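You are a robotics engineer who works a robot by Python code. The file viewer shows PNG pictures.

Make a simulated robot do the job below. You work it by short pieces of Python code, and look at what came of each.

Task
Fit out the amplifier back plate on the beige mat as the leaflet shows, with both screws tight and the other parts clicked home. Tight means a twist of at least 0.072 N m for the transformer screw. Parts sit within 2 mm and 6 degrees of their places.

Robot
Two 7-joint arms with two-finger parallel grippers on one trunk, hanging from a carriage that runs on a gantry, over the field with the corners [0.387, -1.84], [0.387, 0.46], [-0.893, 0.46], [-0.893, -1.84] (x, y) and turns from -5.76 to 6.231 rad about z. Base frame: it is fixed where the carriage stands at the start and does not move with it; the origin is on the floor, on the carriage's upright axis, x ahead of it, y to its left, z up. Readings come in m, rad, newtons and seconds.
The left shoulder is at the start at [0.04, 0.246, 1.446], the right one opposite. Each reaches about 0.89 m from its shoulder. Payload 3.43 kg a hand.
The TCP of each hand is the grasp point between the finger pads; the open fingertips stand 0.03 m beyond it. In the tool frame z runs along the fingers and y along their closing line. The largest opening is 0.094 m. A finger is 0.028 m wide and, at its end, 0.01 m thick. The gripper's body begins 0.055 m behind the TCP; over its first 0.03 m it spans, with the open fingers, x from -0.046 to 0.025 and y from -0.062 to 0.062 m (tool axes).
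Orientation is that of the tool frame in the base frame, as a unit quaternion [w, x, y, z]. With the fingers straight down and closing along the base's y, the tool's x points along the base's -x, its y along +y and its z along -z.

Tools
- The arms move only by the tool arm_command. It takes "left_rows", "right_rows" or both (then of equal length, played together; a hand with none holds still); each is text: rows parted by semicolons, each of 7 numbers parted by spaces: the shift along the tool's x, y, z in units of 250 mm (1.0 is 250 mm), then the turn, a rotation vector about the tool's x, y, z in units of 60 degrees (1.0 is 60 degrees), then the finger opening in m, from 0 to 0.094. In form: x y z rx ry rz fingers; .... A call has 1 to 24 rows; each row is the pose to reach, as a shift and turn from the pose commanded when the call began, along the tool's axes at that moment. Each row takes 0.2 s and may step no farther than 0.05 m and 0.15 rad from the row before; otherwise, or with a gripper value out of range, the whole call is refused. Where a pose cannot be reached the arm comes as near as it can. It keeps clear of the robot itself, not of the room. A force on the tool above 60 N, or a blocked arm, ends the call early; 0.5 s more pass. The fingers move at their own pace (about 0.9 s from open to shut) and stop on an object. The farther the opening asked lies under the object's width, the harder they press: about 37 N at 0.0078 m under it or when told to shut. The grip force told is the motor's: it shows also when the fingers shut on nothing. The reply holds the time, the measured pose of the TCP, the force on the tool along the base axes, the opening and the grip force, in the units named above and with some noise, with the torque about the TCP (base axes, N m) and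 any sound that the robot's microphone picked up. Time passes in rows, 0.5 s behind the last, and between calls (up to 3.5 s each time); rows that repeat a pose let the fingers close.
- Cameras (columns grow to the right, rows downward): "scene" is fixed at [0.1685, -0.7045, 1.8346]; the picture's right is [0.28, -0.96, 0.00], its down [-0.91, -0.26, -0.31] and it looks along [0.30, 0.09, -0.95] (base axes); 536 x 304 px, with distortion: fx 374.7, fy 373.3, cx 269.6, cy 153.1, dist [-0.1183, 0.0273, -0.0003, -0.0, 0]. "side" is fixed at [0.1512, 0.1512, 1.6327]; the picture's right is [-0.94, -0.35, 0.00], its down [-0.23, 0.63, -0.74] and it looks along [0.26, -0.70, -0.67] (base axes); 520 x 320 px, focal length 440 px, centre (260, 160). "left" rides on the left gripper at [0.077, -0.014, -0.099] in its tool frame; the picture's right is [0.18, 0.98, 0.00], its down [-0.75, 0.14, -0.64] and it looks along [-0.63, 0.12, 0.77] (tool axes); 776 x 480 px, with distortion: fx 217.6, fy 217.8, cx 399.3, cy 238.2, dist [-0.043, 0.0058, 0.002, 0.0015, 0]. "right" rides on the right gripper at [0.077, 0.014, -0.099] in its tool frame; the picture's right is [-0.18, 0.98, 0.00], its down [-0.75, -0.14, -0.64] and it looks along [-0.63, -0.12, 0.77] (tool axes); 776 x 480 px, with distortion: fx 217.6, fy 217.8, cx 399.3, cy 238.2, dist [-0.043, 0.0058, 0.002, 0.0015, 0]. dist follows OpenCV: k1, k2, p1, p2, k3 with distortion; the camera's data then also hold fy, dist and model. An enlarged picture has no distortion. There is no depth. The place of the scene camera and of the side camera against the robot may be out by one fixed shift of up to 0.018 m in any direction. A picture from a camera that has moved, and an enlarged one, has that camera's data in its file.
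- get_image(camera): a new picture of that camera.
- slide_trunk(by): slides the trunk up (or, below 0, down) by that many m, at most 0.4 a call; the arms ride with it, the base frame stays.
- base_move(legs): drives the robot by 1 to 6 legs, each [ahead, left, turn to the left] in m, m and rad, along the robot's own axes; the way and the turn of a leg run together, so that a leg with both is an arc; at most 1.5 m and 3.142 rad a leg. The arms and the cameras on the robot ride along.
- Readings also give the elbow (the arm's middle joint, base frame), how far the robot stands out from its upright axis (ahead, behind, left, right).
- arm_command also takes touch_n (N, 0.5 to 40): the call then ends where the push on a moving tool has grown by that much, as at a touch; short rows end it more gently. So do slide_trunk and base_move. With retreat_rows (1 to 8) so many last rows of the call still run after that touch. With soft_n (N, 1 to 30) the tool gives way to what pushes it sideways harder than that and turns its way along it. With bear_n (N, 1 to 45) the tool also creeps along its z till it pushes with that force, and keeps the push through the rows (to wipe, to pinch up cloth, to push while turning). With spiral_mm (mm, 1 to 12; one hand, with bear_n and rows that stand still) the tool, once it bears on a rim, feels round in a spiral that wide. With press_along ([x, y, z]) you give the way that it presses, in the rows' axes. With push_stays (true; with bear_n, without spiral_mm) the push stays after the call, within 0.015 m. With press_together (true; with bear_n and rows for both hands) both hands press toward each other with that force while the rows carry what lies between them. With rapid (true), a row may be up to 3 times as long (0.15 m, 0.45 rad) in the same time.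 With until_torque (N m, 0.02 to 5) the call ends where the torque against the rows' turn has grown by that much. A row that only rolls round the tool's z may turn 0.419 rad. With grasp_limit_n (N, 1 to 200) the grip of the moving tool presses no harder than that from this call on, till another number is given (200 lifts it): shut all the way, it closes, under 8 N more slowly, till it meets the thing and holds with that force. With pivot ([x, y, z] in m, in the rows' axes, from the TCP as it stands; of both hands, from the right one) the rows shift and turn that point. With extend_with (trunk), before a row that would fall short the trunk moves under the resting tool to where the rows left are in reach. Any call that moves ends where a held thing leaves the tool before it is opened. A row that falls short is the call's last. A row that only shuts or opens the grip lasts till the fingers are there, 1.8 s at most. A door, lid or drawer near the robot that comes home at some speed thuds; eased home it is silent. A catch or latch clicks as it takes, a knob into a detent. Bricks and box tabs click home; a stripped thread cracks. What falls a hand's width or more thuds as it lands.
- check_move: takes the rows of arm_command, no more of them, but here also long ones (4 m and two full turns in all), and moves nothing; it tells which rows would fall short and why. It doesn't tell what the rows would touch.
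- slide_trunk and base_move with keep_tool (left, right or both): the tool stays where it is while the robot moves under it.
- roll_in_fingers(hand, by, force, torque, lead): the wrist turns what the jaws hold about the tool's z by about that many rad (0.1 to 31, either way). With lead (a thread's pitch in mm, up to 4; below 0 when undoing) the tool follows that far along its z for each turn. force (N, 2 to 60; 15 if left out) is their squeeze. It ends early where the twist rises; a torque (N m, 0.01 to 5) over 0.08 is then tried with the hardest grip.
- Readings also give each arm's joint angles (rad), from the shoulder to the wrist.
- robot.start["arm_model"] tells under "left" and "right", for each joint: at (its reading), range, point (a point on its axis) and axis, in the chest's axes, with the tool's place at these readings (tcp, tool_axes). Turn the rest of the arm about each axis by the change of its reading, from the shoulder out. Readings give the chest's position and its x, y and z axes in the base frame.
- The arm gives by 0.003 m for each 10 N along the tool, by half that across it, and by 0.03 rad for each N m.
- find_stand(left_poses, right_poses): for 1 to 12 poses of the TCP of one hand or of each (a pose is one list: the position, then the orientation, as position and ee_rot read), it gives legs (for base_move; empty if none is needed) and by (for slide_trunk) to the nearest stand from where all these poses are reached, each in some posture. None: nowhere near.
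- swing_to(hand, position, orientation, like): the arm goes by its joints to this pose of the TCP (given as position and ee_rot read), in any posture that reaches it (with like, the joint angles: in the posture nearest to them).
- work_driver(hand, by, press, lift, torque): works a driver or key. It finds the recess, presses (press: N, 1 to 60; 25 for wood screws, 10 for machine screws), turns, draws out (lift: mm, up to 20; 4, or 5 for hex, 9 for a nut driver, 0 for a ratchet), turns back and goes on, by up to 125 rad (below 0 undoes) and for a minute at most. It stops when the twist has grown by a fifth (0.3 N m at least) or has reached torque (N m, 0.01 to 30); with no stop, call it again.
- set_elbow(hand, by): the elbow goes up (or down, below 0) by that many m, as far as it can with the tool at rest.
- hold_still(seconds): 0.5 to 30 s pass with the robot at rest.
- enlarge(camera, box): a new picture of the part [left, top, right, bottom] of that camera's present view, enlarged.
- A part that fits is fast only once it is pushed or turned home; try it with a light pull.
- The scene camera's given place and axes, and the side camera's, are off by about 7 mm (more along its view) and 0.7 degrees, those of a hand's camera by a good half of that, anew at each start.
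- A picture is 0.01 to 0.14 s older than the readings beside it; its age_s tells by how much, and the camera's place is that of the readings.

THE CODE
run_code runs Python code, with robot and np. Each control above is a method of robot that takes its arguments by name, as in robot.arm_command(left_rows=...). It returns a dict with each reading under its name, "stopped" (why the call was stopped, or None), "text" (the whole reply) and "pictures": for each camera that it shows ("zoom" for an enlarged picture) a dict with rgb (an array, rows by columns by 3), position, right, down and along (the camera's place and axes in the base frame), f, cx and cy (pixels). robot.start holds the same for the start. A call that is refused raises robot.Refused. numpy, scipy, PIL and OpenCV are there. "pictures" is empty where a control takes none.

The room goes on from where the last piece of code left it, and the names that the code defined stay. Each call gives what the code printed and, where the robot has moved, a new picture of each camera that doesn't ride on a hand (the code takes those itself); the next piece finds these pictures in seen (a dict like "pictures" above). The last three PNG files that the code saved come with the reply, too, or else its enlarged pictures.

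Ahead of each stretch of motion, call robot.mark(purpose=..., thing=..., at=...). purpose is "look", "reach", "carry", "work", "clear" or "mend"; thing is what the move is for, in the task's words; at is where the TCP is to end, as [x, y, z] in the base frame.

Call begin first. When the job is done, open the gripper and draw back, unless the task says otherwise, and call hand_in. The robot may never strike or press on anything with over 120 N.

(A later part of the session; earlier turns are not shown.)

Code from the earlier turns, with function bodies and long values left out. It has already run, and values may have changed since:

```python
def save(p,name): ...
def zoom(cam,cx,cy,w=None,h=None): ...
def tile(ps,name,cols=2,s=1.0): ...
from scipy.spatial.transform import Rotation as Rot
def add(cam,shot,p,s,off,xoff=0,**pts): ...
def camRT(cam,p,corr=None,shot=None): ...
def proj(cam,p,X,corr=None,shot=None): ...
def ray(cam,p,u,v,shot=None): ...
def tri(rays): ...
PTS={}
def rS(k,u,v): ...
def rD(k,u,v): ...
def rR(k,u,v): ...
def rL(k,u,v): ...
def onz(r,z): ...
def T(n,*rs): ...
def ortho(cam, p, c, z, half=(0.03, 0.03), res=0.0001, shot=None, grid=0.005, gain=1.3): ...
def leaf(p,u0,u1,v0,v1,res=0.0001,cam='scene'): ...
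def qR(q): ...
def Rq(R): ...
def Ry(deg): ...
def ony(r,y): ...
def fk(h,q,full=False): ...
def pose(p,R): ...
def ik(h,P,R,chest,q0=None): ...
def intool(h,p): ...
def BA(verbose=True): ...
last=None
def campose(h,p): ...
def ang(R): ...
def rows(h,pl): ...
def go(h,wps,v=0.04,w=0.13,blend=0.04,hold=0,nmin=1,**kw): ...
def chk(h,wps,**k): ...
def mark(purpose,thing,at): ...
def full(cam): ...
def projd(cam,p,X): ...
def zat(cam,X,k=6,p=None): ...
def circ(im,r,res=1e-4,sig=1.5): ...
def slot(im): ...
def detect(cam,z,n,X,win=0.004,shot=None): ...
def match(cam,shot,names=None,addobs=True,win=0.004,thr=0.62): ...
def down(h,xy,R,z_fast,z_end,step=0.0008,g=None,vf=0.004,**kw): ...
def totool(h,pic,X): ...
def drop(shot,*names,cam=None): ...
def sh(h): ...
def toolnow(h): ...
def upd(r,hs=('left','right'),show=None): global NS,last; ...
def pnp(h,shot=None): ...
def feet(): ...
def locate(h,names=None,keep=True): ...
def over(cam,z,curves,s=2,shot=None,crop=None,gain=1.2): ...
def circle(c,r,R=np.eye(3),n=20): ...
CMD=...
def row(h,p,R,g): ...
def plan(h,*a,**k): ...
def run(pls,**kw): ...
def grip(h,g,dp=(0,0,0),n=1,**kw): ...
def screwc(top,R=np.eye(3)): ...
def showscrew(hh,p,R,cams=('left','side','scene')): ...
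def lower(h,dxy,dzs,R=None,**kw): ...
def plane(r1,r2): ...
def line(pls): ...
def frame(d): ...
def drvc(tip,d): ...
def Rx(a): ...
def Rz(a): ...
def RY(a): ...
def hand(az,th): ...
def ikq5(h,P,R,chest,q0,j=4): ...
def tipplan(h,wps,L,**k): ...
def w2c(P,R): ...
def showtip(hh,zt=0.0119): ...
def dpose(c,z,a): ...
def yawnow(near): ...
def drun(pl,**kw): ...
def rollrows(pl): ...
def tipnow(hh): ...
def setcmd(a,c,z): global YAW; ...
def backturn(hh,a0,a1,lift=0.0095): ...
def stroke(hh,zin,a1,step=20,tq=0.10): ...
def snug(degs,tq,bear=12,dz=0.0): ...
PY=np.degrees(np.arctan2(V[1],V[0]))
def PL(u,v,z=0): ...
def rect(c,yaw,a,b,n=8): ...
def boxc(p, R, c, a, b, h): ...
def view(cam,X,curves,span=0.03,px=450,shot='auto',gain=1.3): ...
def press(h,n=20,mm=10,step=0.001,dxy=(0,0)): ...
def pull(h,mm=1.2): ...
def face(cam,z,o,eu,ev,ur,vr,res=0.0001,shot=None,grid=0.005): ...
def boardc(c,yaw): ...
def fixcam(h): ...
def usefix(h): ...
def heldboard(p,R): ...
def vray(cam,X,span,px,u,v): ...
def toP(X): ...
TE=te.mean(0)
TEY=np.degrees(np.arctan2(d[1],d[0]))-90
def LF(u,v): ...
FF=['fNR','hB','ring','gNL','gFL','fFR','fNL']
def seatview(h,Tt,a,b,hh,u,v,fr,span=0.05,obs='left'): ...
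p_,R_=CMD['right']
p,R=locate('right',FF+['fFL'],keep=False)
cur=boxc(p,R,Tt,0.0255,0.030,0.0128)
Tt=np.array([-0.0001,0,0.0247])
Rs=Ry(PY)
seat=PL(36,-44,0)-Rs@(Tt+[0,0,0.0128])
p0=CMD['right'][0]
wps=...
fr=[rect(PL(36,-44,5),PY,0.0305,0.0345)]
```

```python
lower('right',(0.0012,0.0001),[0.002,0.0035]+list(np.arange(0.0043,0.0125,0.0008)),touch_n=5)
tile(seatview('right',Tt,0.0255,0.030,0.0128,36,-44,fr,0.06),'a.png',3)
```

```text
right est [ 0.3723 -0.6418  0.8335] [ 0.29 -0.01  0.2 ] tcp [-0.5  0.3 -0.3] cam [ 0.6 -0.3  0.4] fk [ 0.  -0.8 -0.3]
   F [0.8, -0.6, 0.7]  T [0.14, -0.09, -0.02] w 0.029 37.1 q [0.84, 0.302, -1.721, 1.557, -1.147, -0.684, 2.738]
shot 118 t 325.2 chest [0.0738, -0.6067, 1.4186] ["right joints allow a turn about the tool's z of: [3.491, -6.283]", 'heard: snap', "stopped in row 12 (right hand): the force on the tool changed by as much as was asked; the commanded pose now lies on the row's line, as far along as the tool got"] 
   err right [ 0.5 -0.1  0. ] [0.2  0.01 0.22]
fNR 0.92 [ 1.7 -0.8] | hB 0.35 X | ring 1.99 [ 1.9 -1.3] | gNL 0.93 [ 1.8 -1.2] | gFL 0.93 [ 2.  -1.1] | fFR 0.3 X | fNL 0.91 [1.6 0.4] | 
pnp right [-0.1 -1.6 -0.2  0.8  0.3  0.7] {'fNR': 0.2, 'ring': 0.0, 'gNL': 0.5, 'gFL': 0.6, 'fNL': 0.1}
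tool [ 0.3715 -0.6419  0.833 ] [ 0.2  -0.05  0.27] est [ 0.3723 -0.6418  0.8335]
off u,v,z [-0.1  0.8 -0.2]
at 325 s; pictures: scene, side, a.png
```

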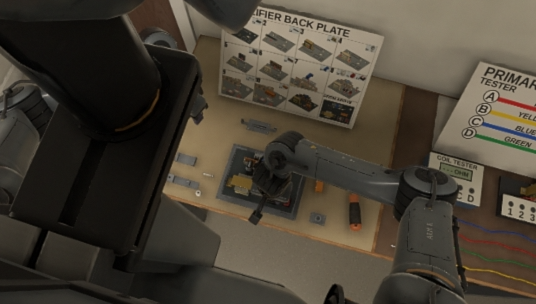

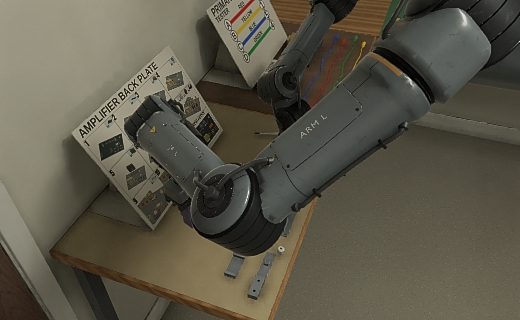

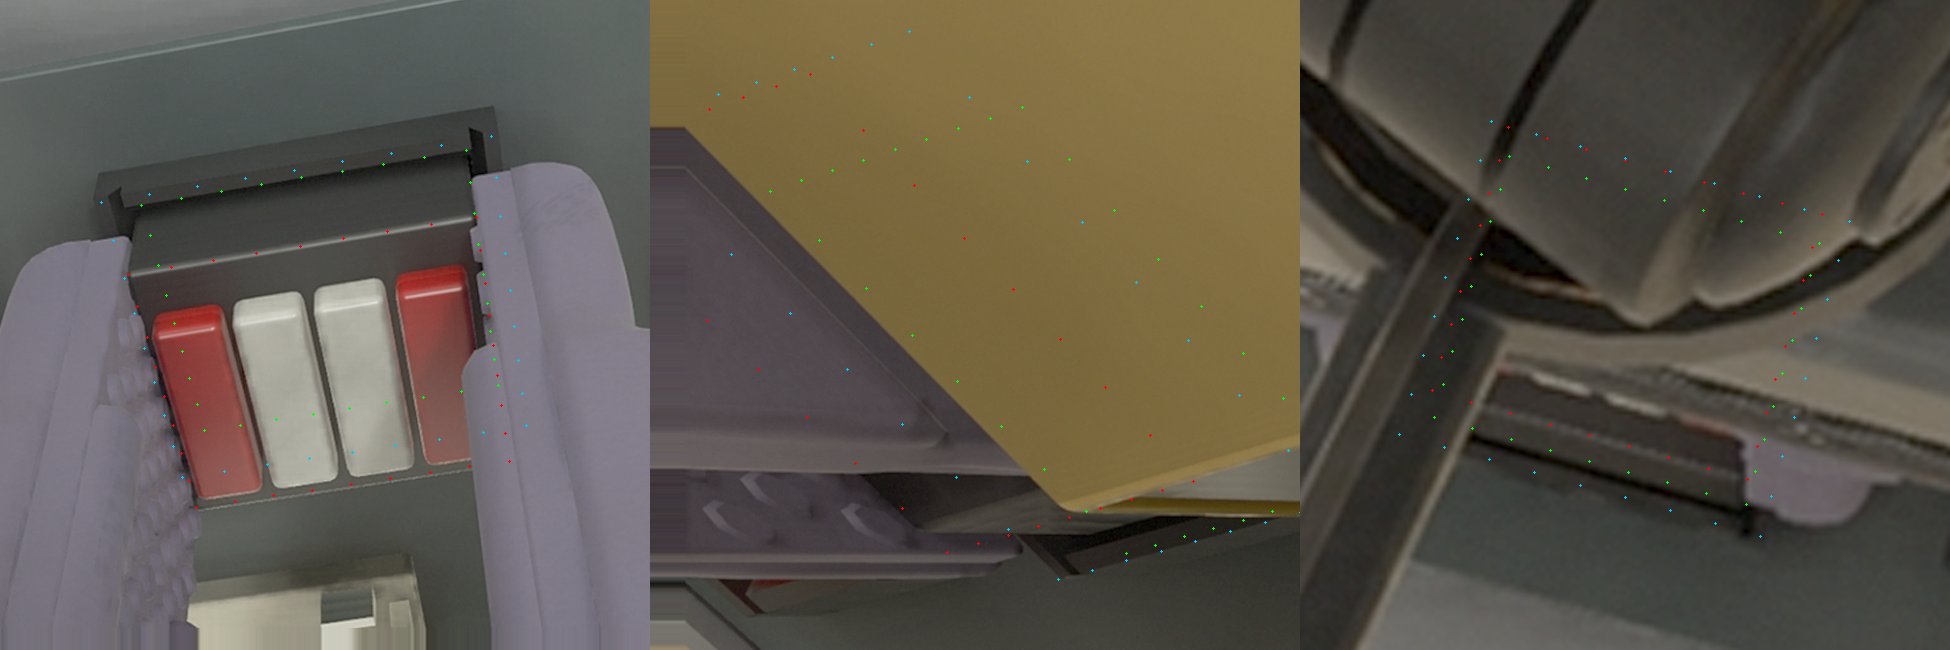

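```python
mark('work','terminal block',CMD['right'][0])
press('right',18)
pull('right',1.1)
tile(seatview('right',Tt,0.0255,0.030,0.0128,36,-44,fr,0.06),'a.png',3)
```

```text
right est [ 0.3723 -0.6415  0.8337] [ 0.26 -0.01  0.22] tcp [-0.6  0.1 -0.5] cam [ 0.6 -0.6  0.2] fk [ 0.1 -0.6 -0.2]
   F [0.3, 0.4, 1.2]  T [0.04, -0.04, 0.01] w 0.029 37.2 q [0.838, 0.302, -1.717, 1.557, -1.148, -0.686, 2.737]
shot 119 t 327.3 chest [0.0737, -0.6068, 1.4185] ["right joints allow a turn about the tool's z of: [3.491, -6.283]", "stopped in row 8 (right hand): the force on the tool changed by as much as was asked; the commanded pose now lies on the row's line, as far along as the tool got"] 
   err right [0.5 0.2 0. ] [0.22 0.01 0.19]
   sank -0.2
right est [ 0.3717 -0.6413  0.8336] [0.26 0.04 0.23] tcp [-0.2 -0.1 -0.4] cam [ 0.9 -0.7  0.3] fk [-0.3 -0.3 -0.2]
   F [2.8, 0.8, -4.0] [1.11, 0.5, -4.32] T [0.1, -0.09, -0.04] w 0.029 36.7 q [0.836, 0.302, -1.717, 1.559, -1.148, -0.688, 2.738]
shot 120 t 327.9 chest [0.0739, -0.6067, 1.4185] ["right joints allow a turn about the tool's z of: [3.491, -6.283]"] 
   err right [-0.1  0.4 -1.2] [ 0.23 -0.04  0.19]
   rose -0.1
fNR 0.92 [ 1.7 -0.8] | hB 0.36 X | ring 1.97 [ 1.9 -1.3] | gNL 0.94 [ 1.8 -1.1] | gFL 0.92 [ 2.  -1.1] | fFR 0.27 X | fNL 0.91 [1.6 0.4] | 
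pnp right [-0.1 -1.5 -0.2  0.9  0.1  0.6] {'fNR': 0.3, 'ring': 0.2, 'gNL': 0.1, 'gFL': 0.5, 'fNL': 0.0}
tool [ 0.3712 -0.6418  0.833 ] [ 0.14 -0.04  0.24] est [ 0.3717 -0.6413  0.8336]
off u,v,z [-0.1  0.6 -0.2]
at 328 s; pictures: scene, side, a.png
```

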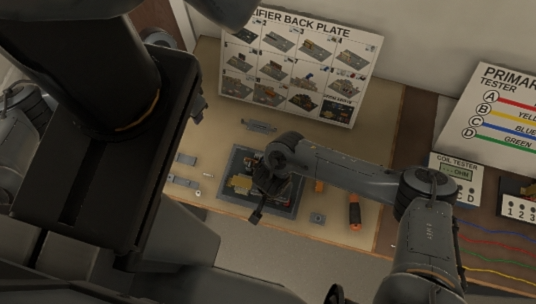

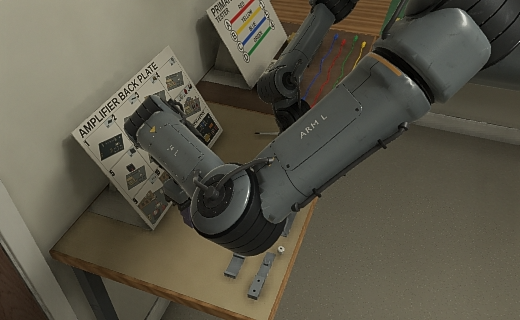

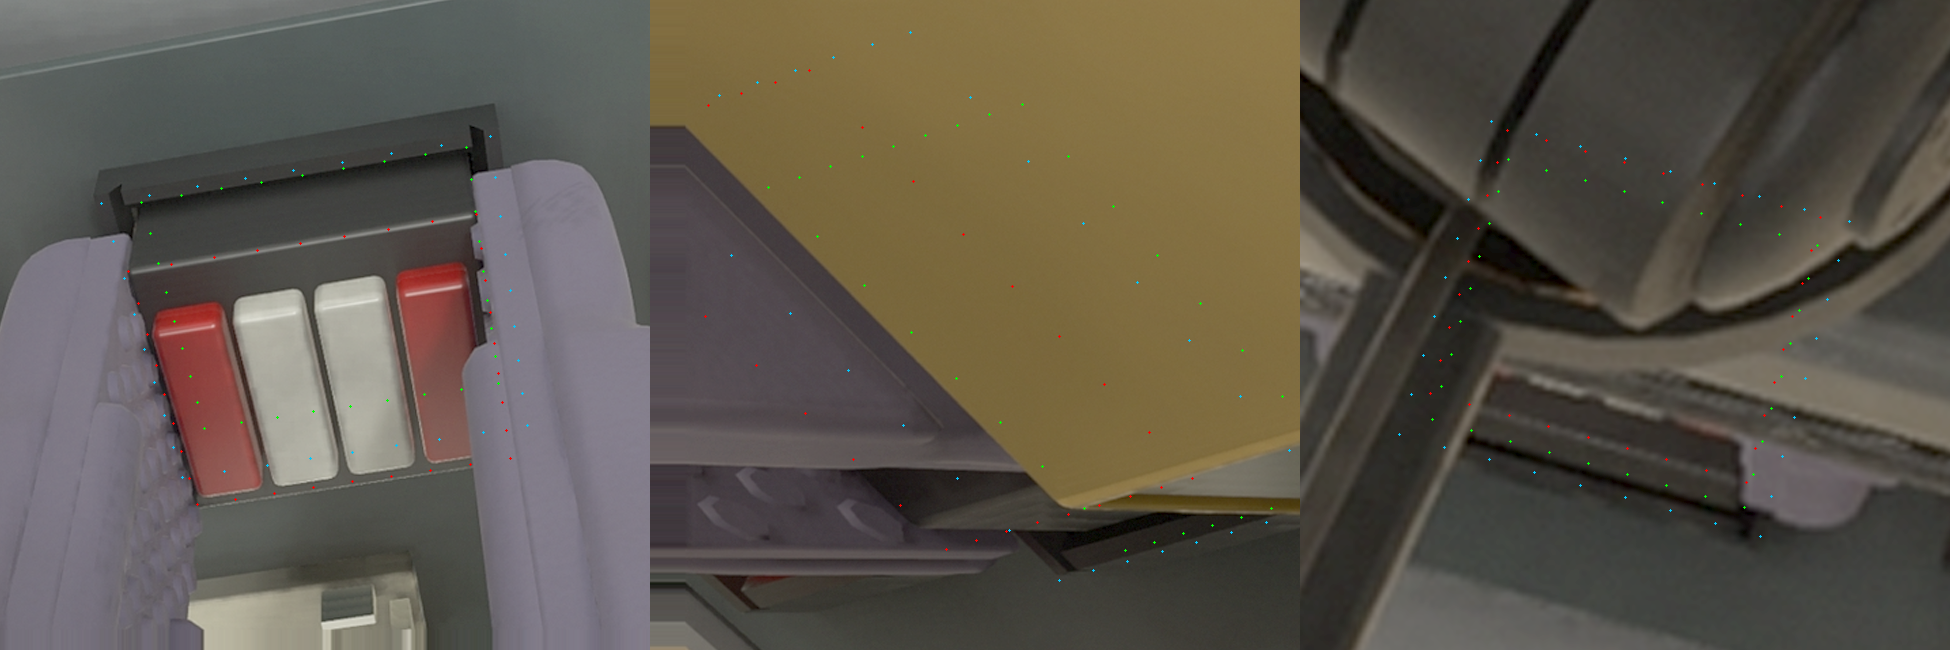

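```python
B=PTS['bush'].copy(); print(B)
cb=[circle(B,0.008),circle([B[0],B[1],0.780],0.005)]
FU=np.array([0.389,-0.449,0.7832]); CO=np.array([0.448,-0.762,0.794])
ims=[view('right',B-[0,0,0.008],cb,0.05,600),view('scene',B-[0,0,0.008],cb,0.05,600),view('side',B-[0,0,0.008],cb,0.05,600),
     view('left',FU,[rect(FU,0,0.0063,0.032)],0.05,600),view('scene',FU,[rect(FU,0,0.0063,0.032)],0.05,600),view('right',CO,[rect(CO,5.7,0.044,0.0175)],0.07,600)]
tile(ims,'a.png',3)
tile([zoom('scene',290,85,w=150)],'b.png',1)
tile([zoom('scene',200,180,w=100)],'c.png',1)
```

```text
[ 0.3289 -0.4415  0.7976]
at 328 s; pictures: a.png, b.png, c.png
```

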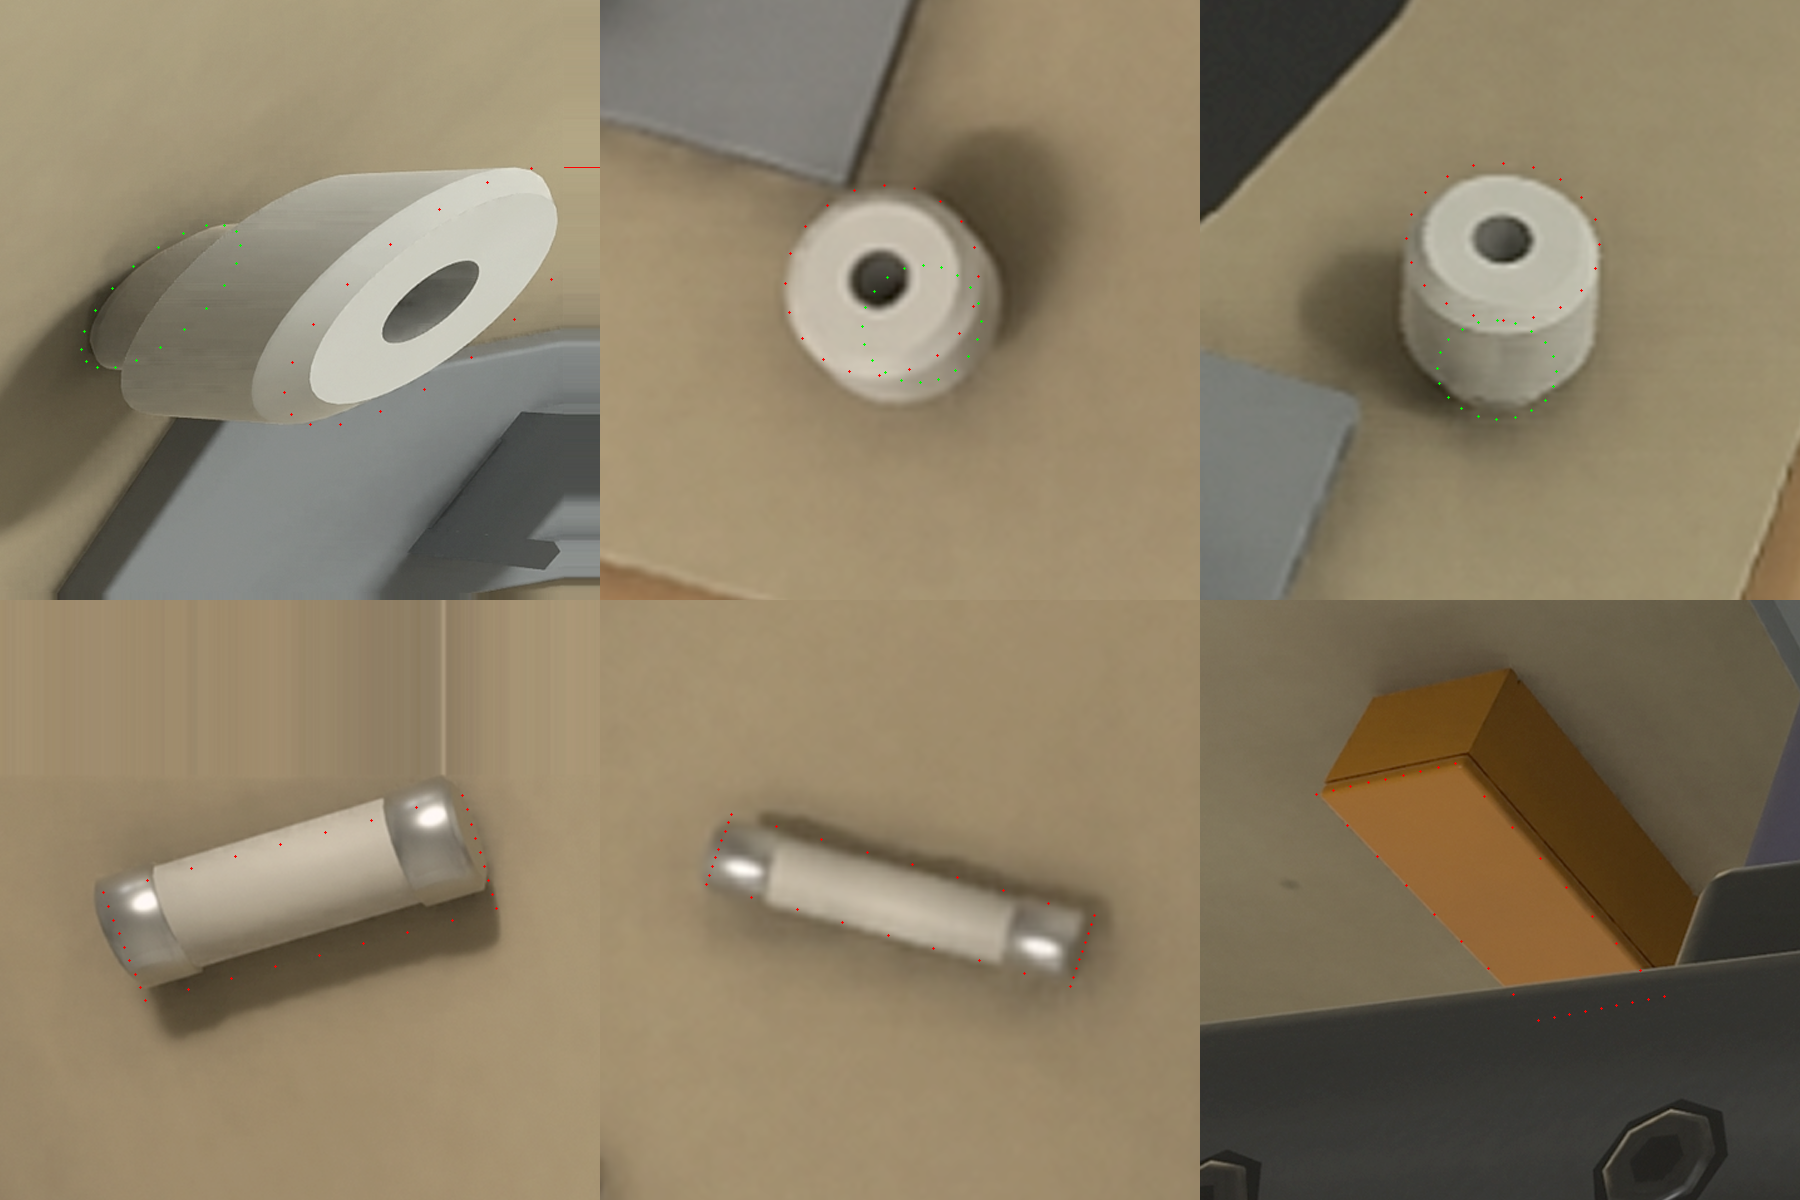

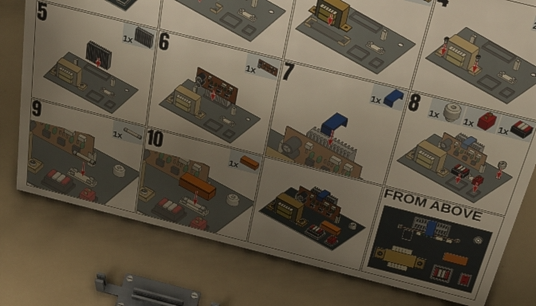

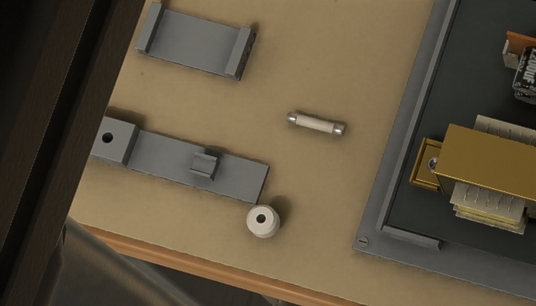

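```python
print(last['left_joint angles'],last['left_elbow'])
for j in robot.start['arm_model']['left']['joints'] if 'joints' in robot.start['arm_model']['left'] else []: print(j['range'])
Rb=Ry(-90); tb=np.array([0.3287,-0.4417,0.8187]); hb=PTS['hB']
print(hb,toP(hb))
wps=[(np.array([0.36,-0.435,0.89]),Rb,0.03),(tb+[0,0,0.045],Rb,0.03),(tb,Rb,0.03)]
chk('left',wps,v=0.035,blend=0.025)
def chkl(h,wps):
    print(robot.check_move(**{h+'_rows':rows(h,[(np.array(p),R,0.02) for p,R in wps])})['text'])
chkl('left',[(np.array([0.44,-0.41,0.90]),Ry(-55)),(tb+[0,0,0.045],Rb),(tb,Rb),(tb+[0,0,0.09],Rb),([0.39,-0.56,0.91],Rb),(hb+[0,0,0.11],Rb),(hb+[0,0,0.033],Rb),(hb+[0,0,0.11],Rb),(FU+[0,0,0.12],Rb),(FU+[0,0,0.028],Rb),(FU+[0,0,0.12],Rb),(PL(52,-5,110),Rb),(PL(52,-5,35),Rb)])
z=zat('scene',PL(60,20,0),k=6)
tile([ortho('scene',z,PL(65,25,0),0.796,half=(0.06,0.05),res=0.00012,grid=0.01,gain=1.7)],'a.png',1)
```

```text
[0.728, 0.625, -1.054, 1.511, -1.457, -0.641, 1.874] [0.3097, -0.177, 1.211]
[ 0.4607 -0.6858  0.7957] [80.1 45.9 -0.1]
13 every row is in reach
left hand would fall short: row 5, 6, 7, 8, 9, 12, 13 (row 5: the arm would meet the other arm; short by 0.006 m and 0.0 rad; the last pose is in reach with the trunk moved by -0.35 m; with extend_with the robot looks for a place from which the rows are in reach)
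at 328 s; pictures: scene, side, a.png
```

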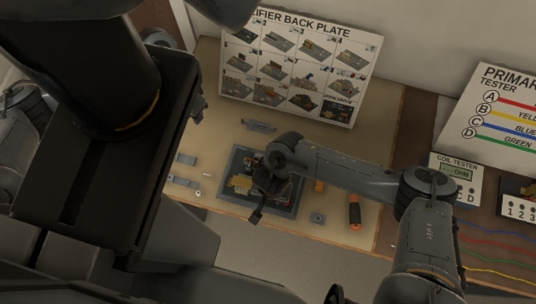

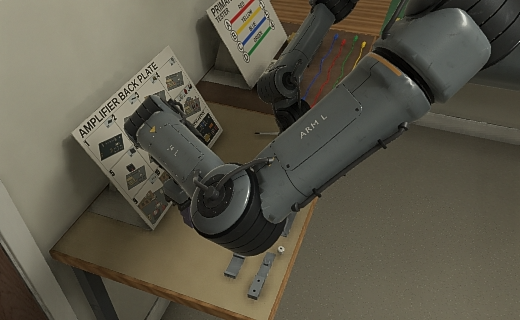

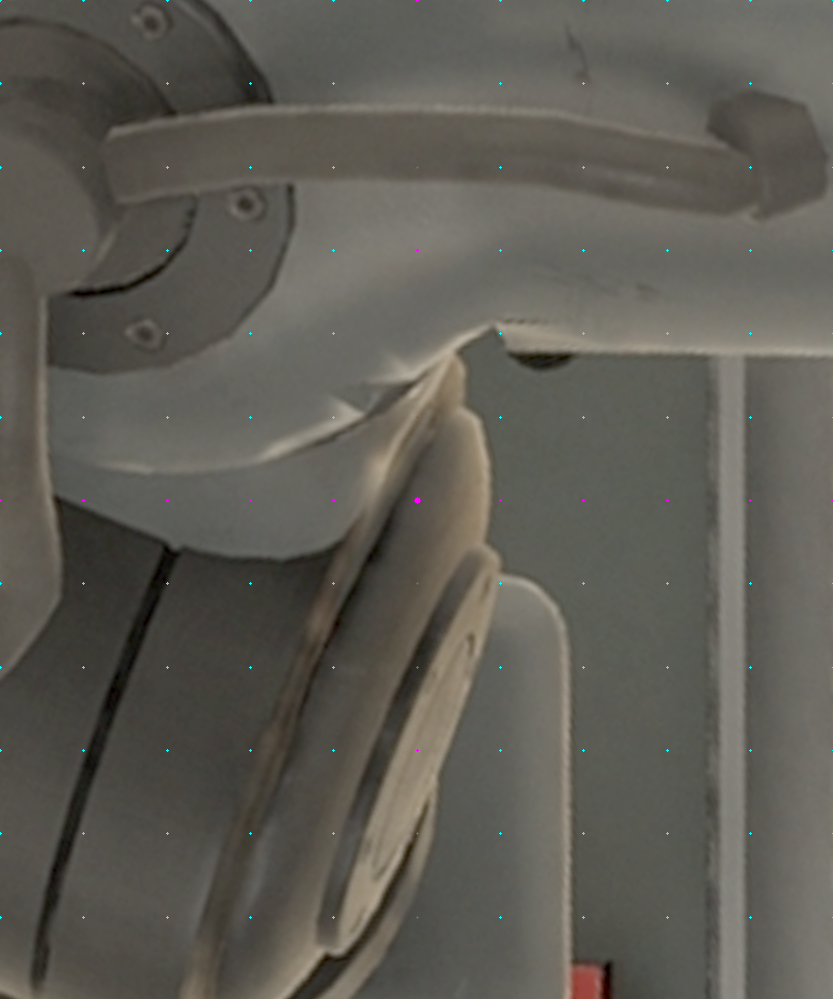

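```python
p0=CMD['right'][0]; W=np.array([0.44,-0.87,0.895])
mark('clear','terminal block',W)
grip('right',0.036,dp=(0,0,-0.0007),n=1)
wps=[(p0+[0,0,0.045],None,0.036),(np.array([0.385,-0.70,0.895]),None,0.034),(W,Ry(5.7),0.030)]
chk('right',wps,v=0.035,blend=0.025)
go('right',wps,v=0.035,blend=0.025,hold=0)
chkl('left',[(np.array([0.44,-0.41,0.90]),Ry(-55)),(tb+[0,0,0.045],Rb),(tb,Rb),(tb+[0,0,0.09],Rb),([0.39,-0.56,0.91],Rb),(hb+[0,0,0.11],Rb),(hb+[0,0,0.033],Rb),(hb+[0,0,0.11],Rb),(FU+[0,0,0.12],Rb),(FU+[0,0,0.028],Rb),(FU+[0,0,0.12],Rb),(PL(52,-5,110),Rb),(PL(52,-5,35),Rb)])
z=zat('scene',PL(50,10,0),k=6)
tile([ortho('scene',z,PL(60,10,0),0.796,half=(0.07,0.055),res=0.00012,grid=0.01,gain=1.7)],'a.png',1)
tile([view('right',PL(70,35,5),[],0.1,800,gain=1.7),view('right',PL(52,-5,5),[],0.1,800,gain=1.7)],'b.png',2)
```

```text
right est [ 0.3723 -0.6414  0.8345] [ 0.26 -0.02  0.23] tcp [-1.2  0.3 -0.4] cam [ 0.2 -0.5 -0.4] fk [ 0.4 -0.2  0.1]
   F [0.4, 0.1, -0.6]  T [0.04, 0.0, 0.0] w 0.036 0.1 q [0.838, 0.302, -1.714, 1.559, -1.152, -0.686, 2.74]
shot 121 t 329.3 chest [0.0738, -0.6068, 1.4186] ["right joints allow a turn about the tool's z of: [3.491, -6.283]"] 
   err right [0.4 0.3 0.4] [0.23 0.02 0.19]
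9 every row is in reach
right est [ 0.4413 -0.8729  0.8951] [ 5.85 -0.25  0.35] tcp [-0.6  0.1 -0.4] cam [-0.5 -0.5 -0.9] fk [ 0.6 -0.2  0.5]
   F [-0.6, 0.0, 0.3]  T [0.0, -0.01, 0.01] w 0.0299 0.1 q [0.97, 0.915, -1.637, 1.792, -1.087, -0.457, 2.257]
shot 122 t 331.6 chest [0.0744, -0.6068, 1.4192] ["right joints allow a turn about the tool's z of: [0.698, -5.585]"] 
   err right [ 1.3 -2.9  0.1] [0.35 0.25 0.15]
every row is in reach
at 332 s; pictures: scene, side, a.png, b.png
```

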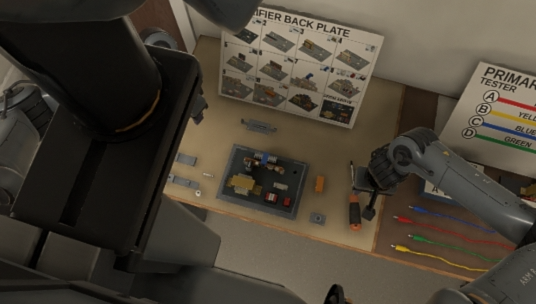

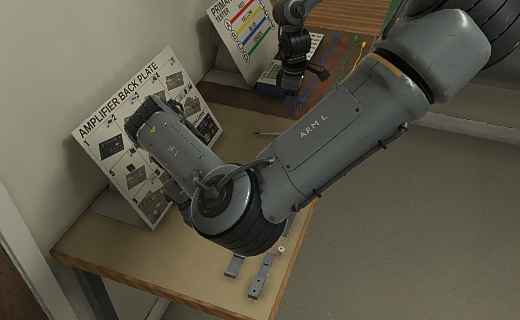

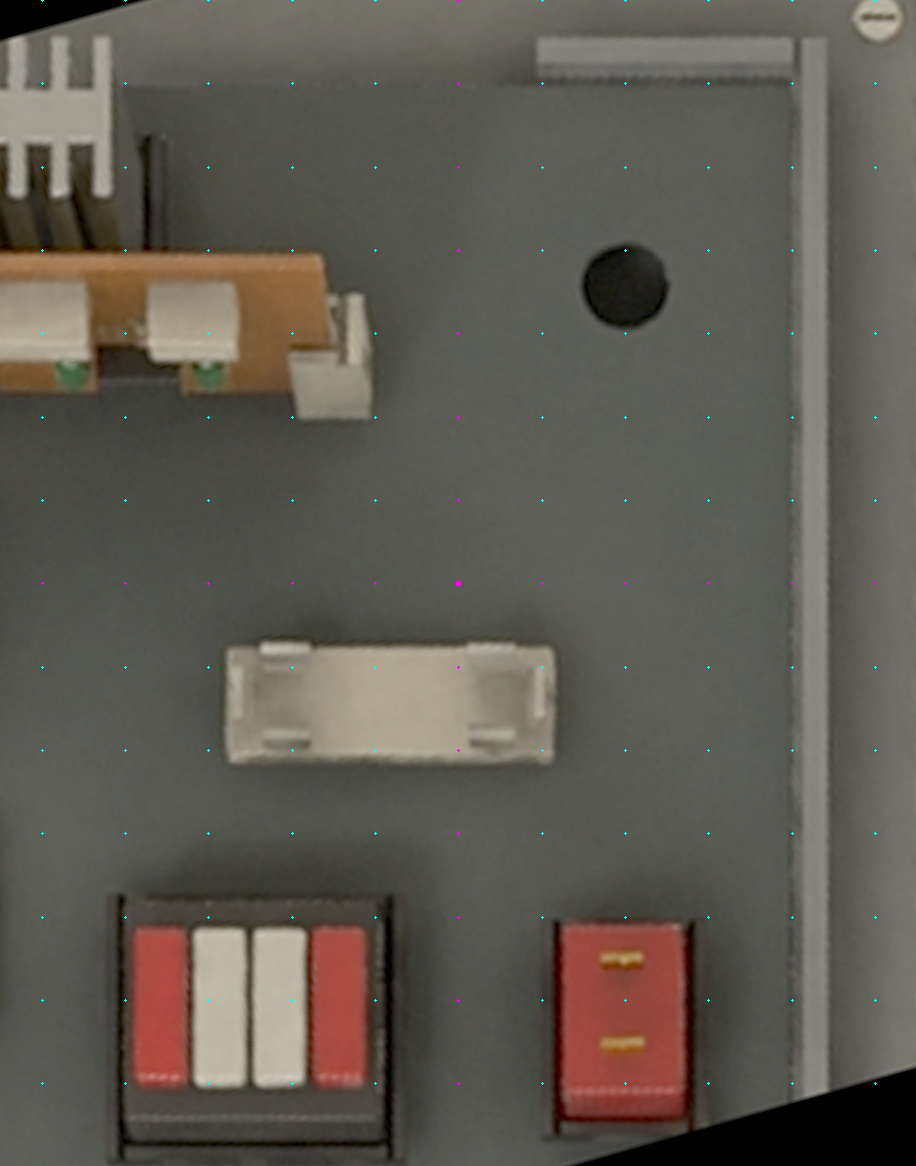

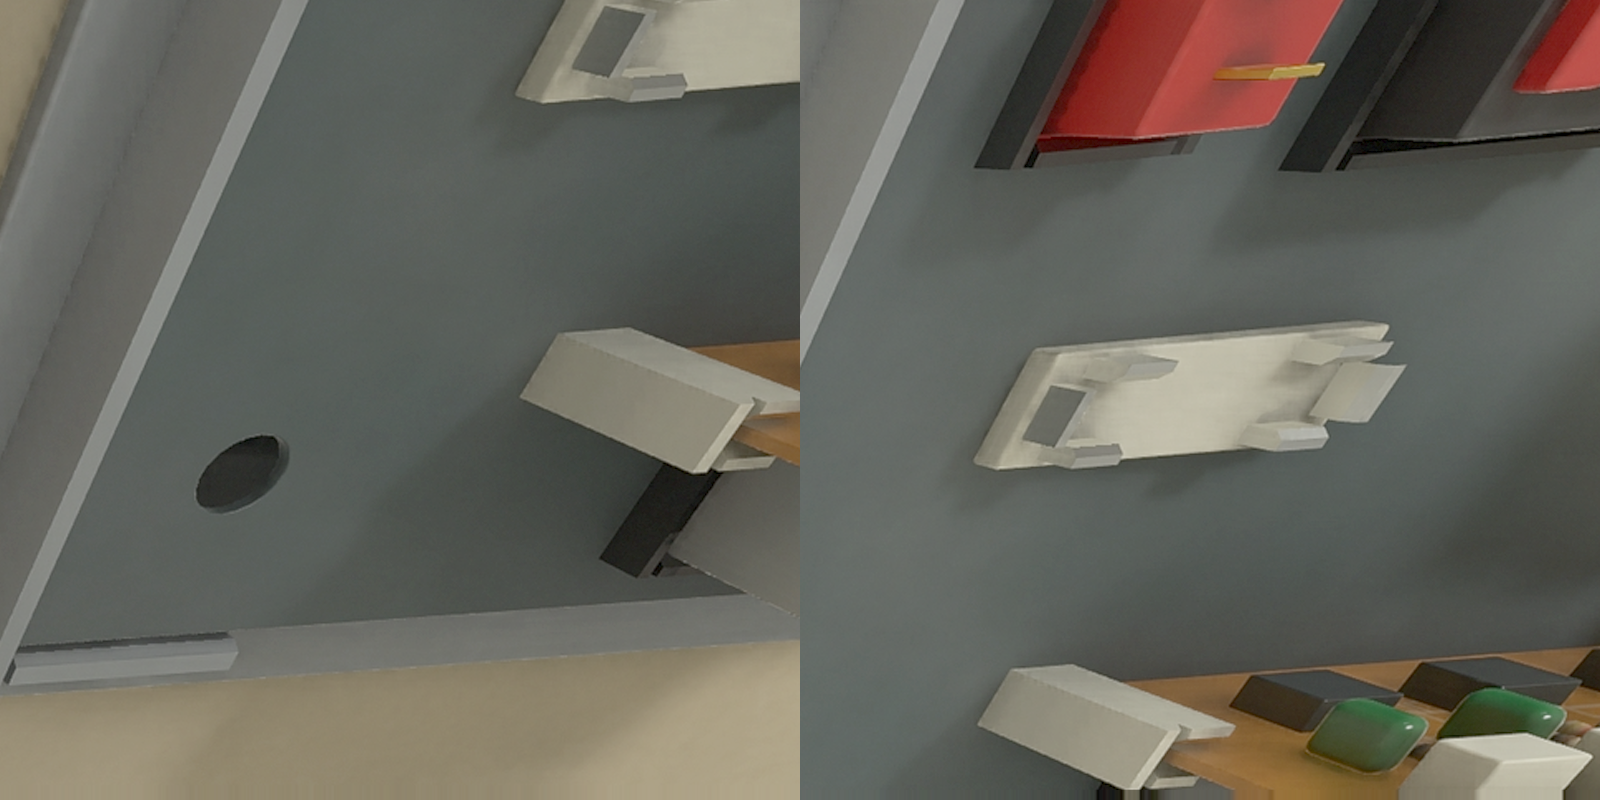

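```python
locate('right',['fNR','hB','ring','fFR'],keep=True); fixcam('right')
locate('left',['fFL','gFL','gNL','fNL'],keep=False)
B=np.array([0.3287,-0.4417,0.798])
cb=[circle(B,0.0025),circle([B[0],B[1],0.780],0.0045),circle([B[0],B[1],0.786],0.008)]
FU=np.array([0.3885,-0.448,0.7832])
def fusec(c,yaw):
    R=Rz(yaw)@Rot.from_euler('x',90,degrees=True).as_matrix()
    return [np.concatenate([circle(np.asarray(c)+Rz(yaw)@[0,s,0],0.0032,R,16) for s in(-0.016,-0.0105,0.0105,0.016)])]
ims=[view('scene',B-[0,0,0.008],cb,0.04,600),view('side',B-[0,0,0.008],cb,0.04,600),view('right',B-[0,0,0.008],cb,0.06,600),
     view('left',FU,fusec(FU,0),0.05,600),view('scene',FU,fusec(FU,0),0.045,600),view('side',FU,fusec(FU,0),0.045,600)]
tile(ims,'a.png',3)
hc=[rect(PL(52,-5,3),PY,0.0135,0.039)]+[np.concatenate([np.array([PL(52+s*u,-5+t*4.6,11) for u in np.linspace(9.5,15.5,5)]) for s in(1,-1) for t in(1,-1)])]
tile([view('right',PL(52,-5,5),hc,0.06,900,gain=1.5),view('scene',PL(52,-5,5),hc,0.05,900,gain=1.5),view('left',PL(52,-5,5),hc,0.06,900,gain=1.5)],'b.png',3)
```

```text
hB 1.62 [ 0.  -0.6] | ring 2.13 [ 0.3 -0.3] | fFR 0.89 [ 0.  -0.5] | 
pnp right [ 0.   0.  -0.5 -0.   0.4  0.1] {'hB': 0.1, 'ring': 0.1, 'fFR': 0.1}
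tool [ 0.4405 -0.8733  0.8946] [ 5.84 -0.27  0.39] est [ 0.4413 -0.8729  0.8951]
fFL 0.92 [-1.3 -0.3] | 
pnp left [ 0.5  0.8  0.5 -0.8  0.6 -0.2] {'fFL': 0.1}
tool [ 0.5096 -0.3858  0.9148] [-19.85   0.06  -0.28] est [ 0.5091 -0.3854  0.9155]
at 332 s; pictures: a.png
```

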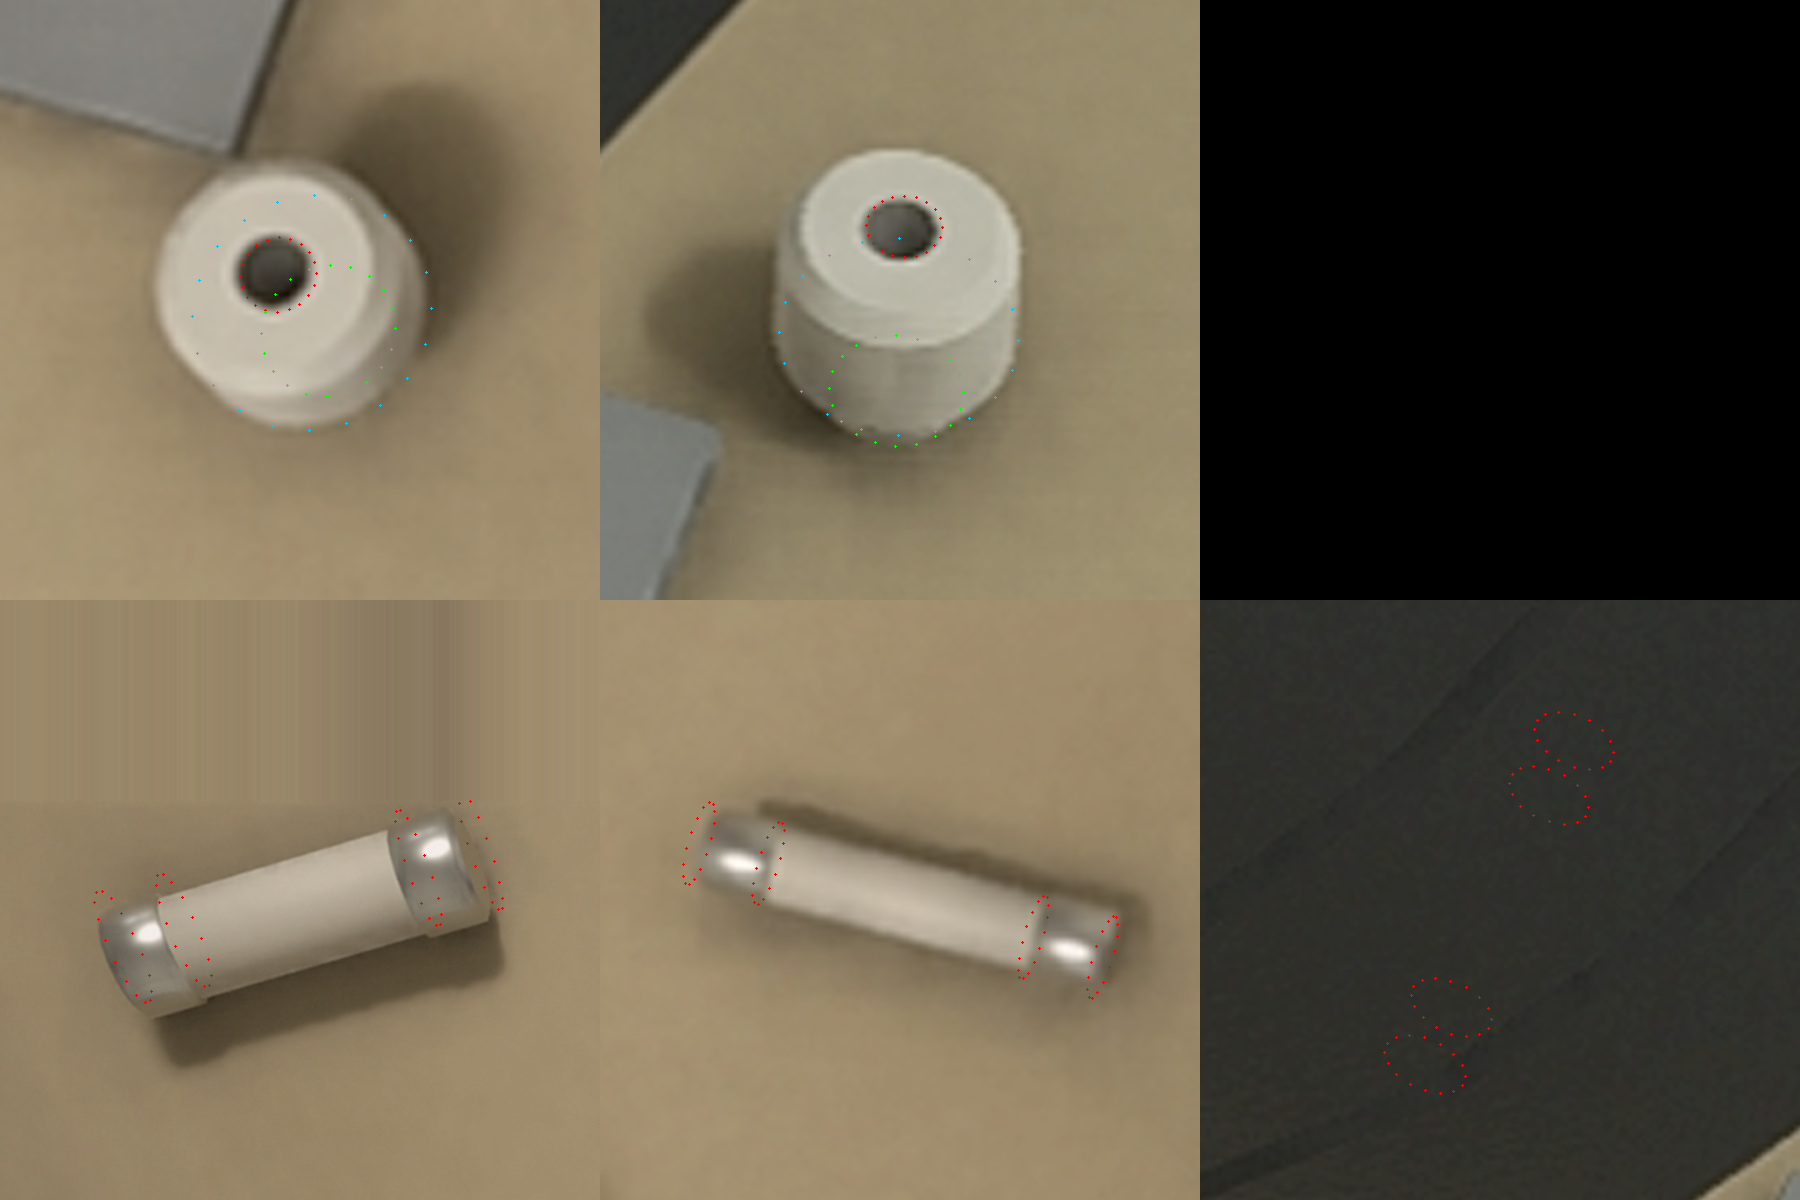

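```python
B=np.array([0.3287,-0.4415,0.798]); tb=np.array([B[0],B[1],0.8187])
mark('reach','bush',tb)
wps=[(np.array([0.35,-0.436,0.885]),Rb,0.03),(tb+[0,0,0.04],Rb,0.03),(tb+[0,0,0.014],Rb,0.03)]
go('left',wps,v=0.035,blend=0.025,hold=1,grasp_limit_n=30)
p,R=locate('left',['fNL','bush','gNL','gFL','fFL'],keep=False); print((p-tb)*1e3)
cb=[circle(B,0.0025),circle([B[0],B[1],0.780],0.0045),circle([B[0],B[1],0.786],0.008)]
tile([view(c,B-[0,0,0.004],cb,0.06,600) for c in('left','side','scene')],'a.png',3)
usefix('right')
tile([view('right',PL(52,-5,5),hc,0.06,900,gain=1.5),view('scene',PL(52,-5,5),hc,0.05,900,gain=1.5)],'b.png',2)
```

```text
left est [ 0.3298 -0.4413  0.8305] [-89.79  -0.11  -0.32] tcp [0.4 0.6 0. ] cam [-0.1  0.3 -1. ] fk [ 2.1 -0.1  1.2]
   F [-0.2, 0.1, 0.0]  T [-0.01, -0.01, 0.0] w 0.0305 0.2 q [0.716, 0.686, -1.651, 1.815, -1.023, -0.763, 0.918]
shot 123 t 334.4 chest [0.0745, -0.6069, 1.4193] ["left joints allow a turn about the tool's z of: [4.363, -5.411]"] 
   err left [ 1.1  0.2 -2.2] [-0.32  0.11  0.21]
fNL 0.94 [-0.7  0.8] | bush 1.53 [-0.7  0.7] | gNL 0.52 X | gFL 0.46 X | fFL 0.89 [-1.3  1. ] | 
pnp left [ 0.5  0.6  0.1 -0.4  0.4  0.7] {'fNL': 0.1, 'bush': 0.1, 'fFL': 0.1}
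tool [ 0.3303 -0.4414  0.8298] [-89.74  -0.1   -0.27] est [ 0.3298 -0.4413  0.8305]
[ 1.6491  0.0531 11.0645]
at 334 s; pictures: scene, side, a.png, b.png
```

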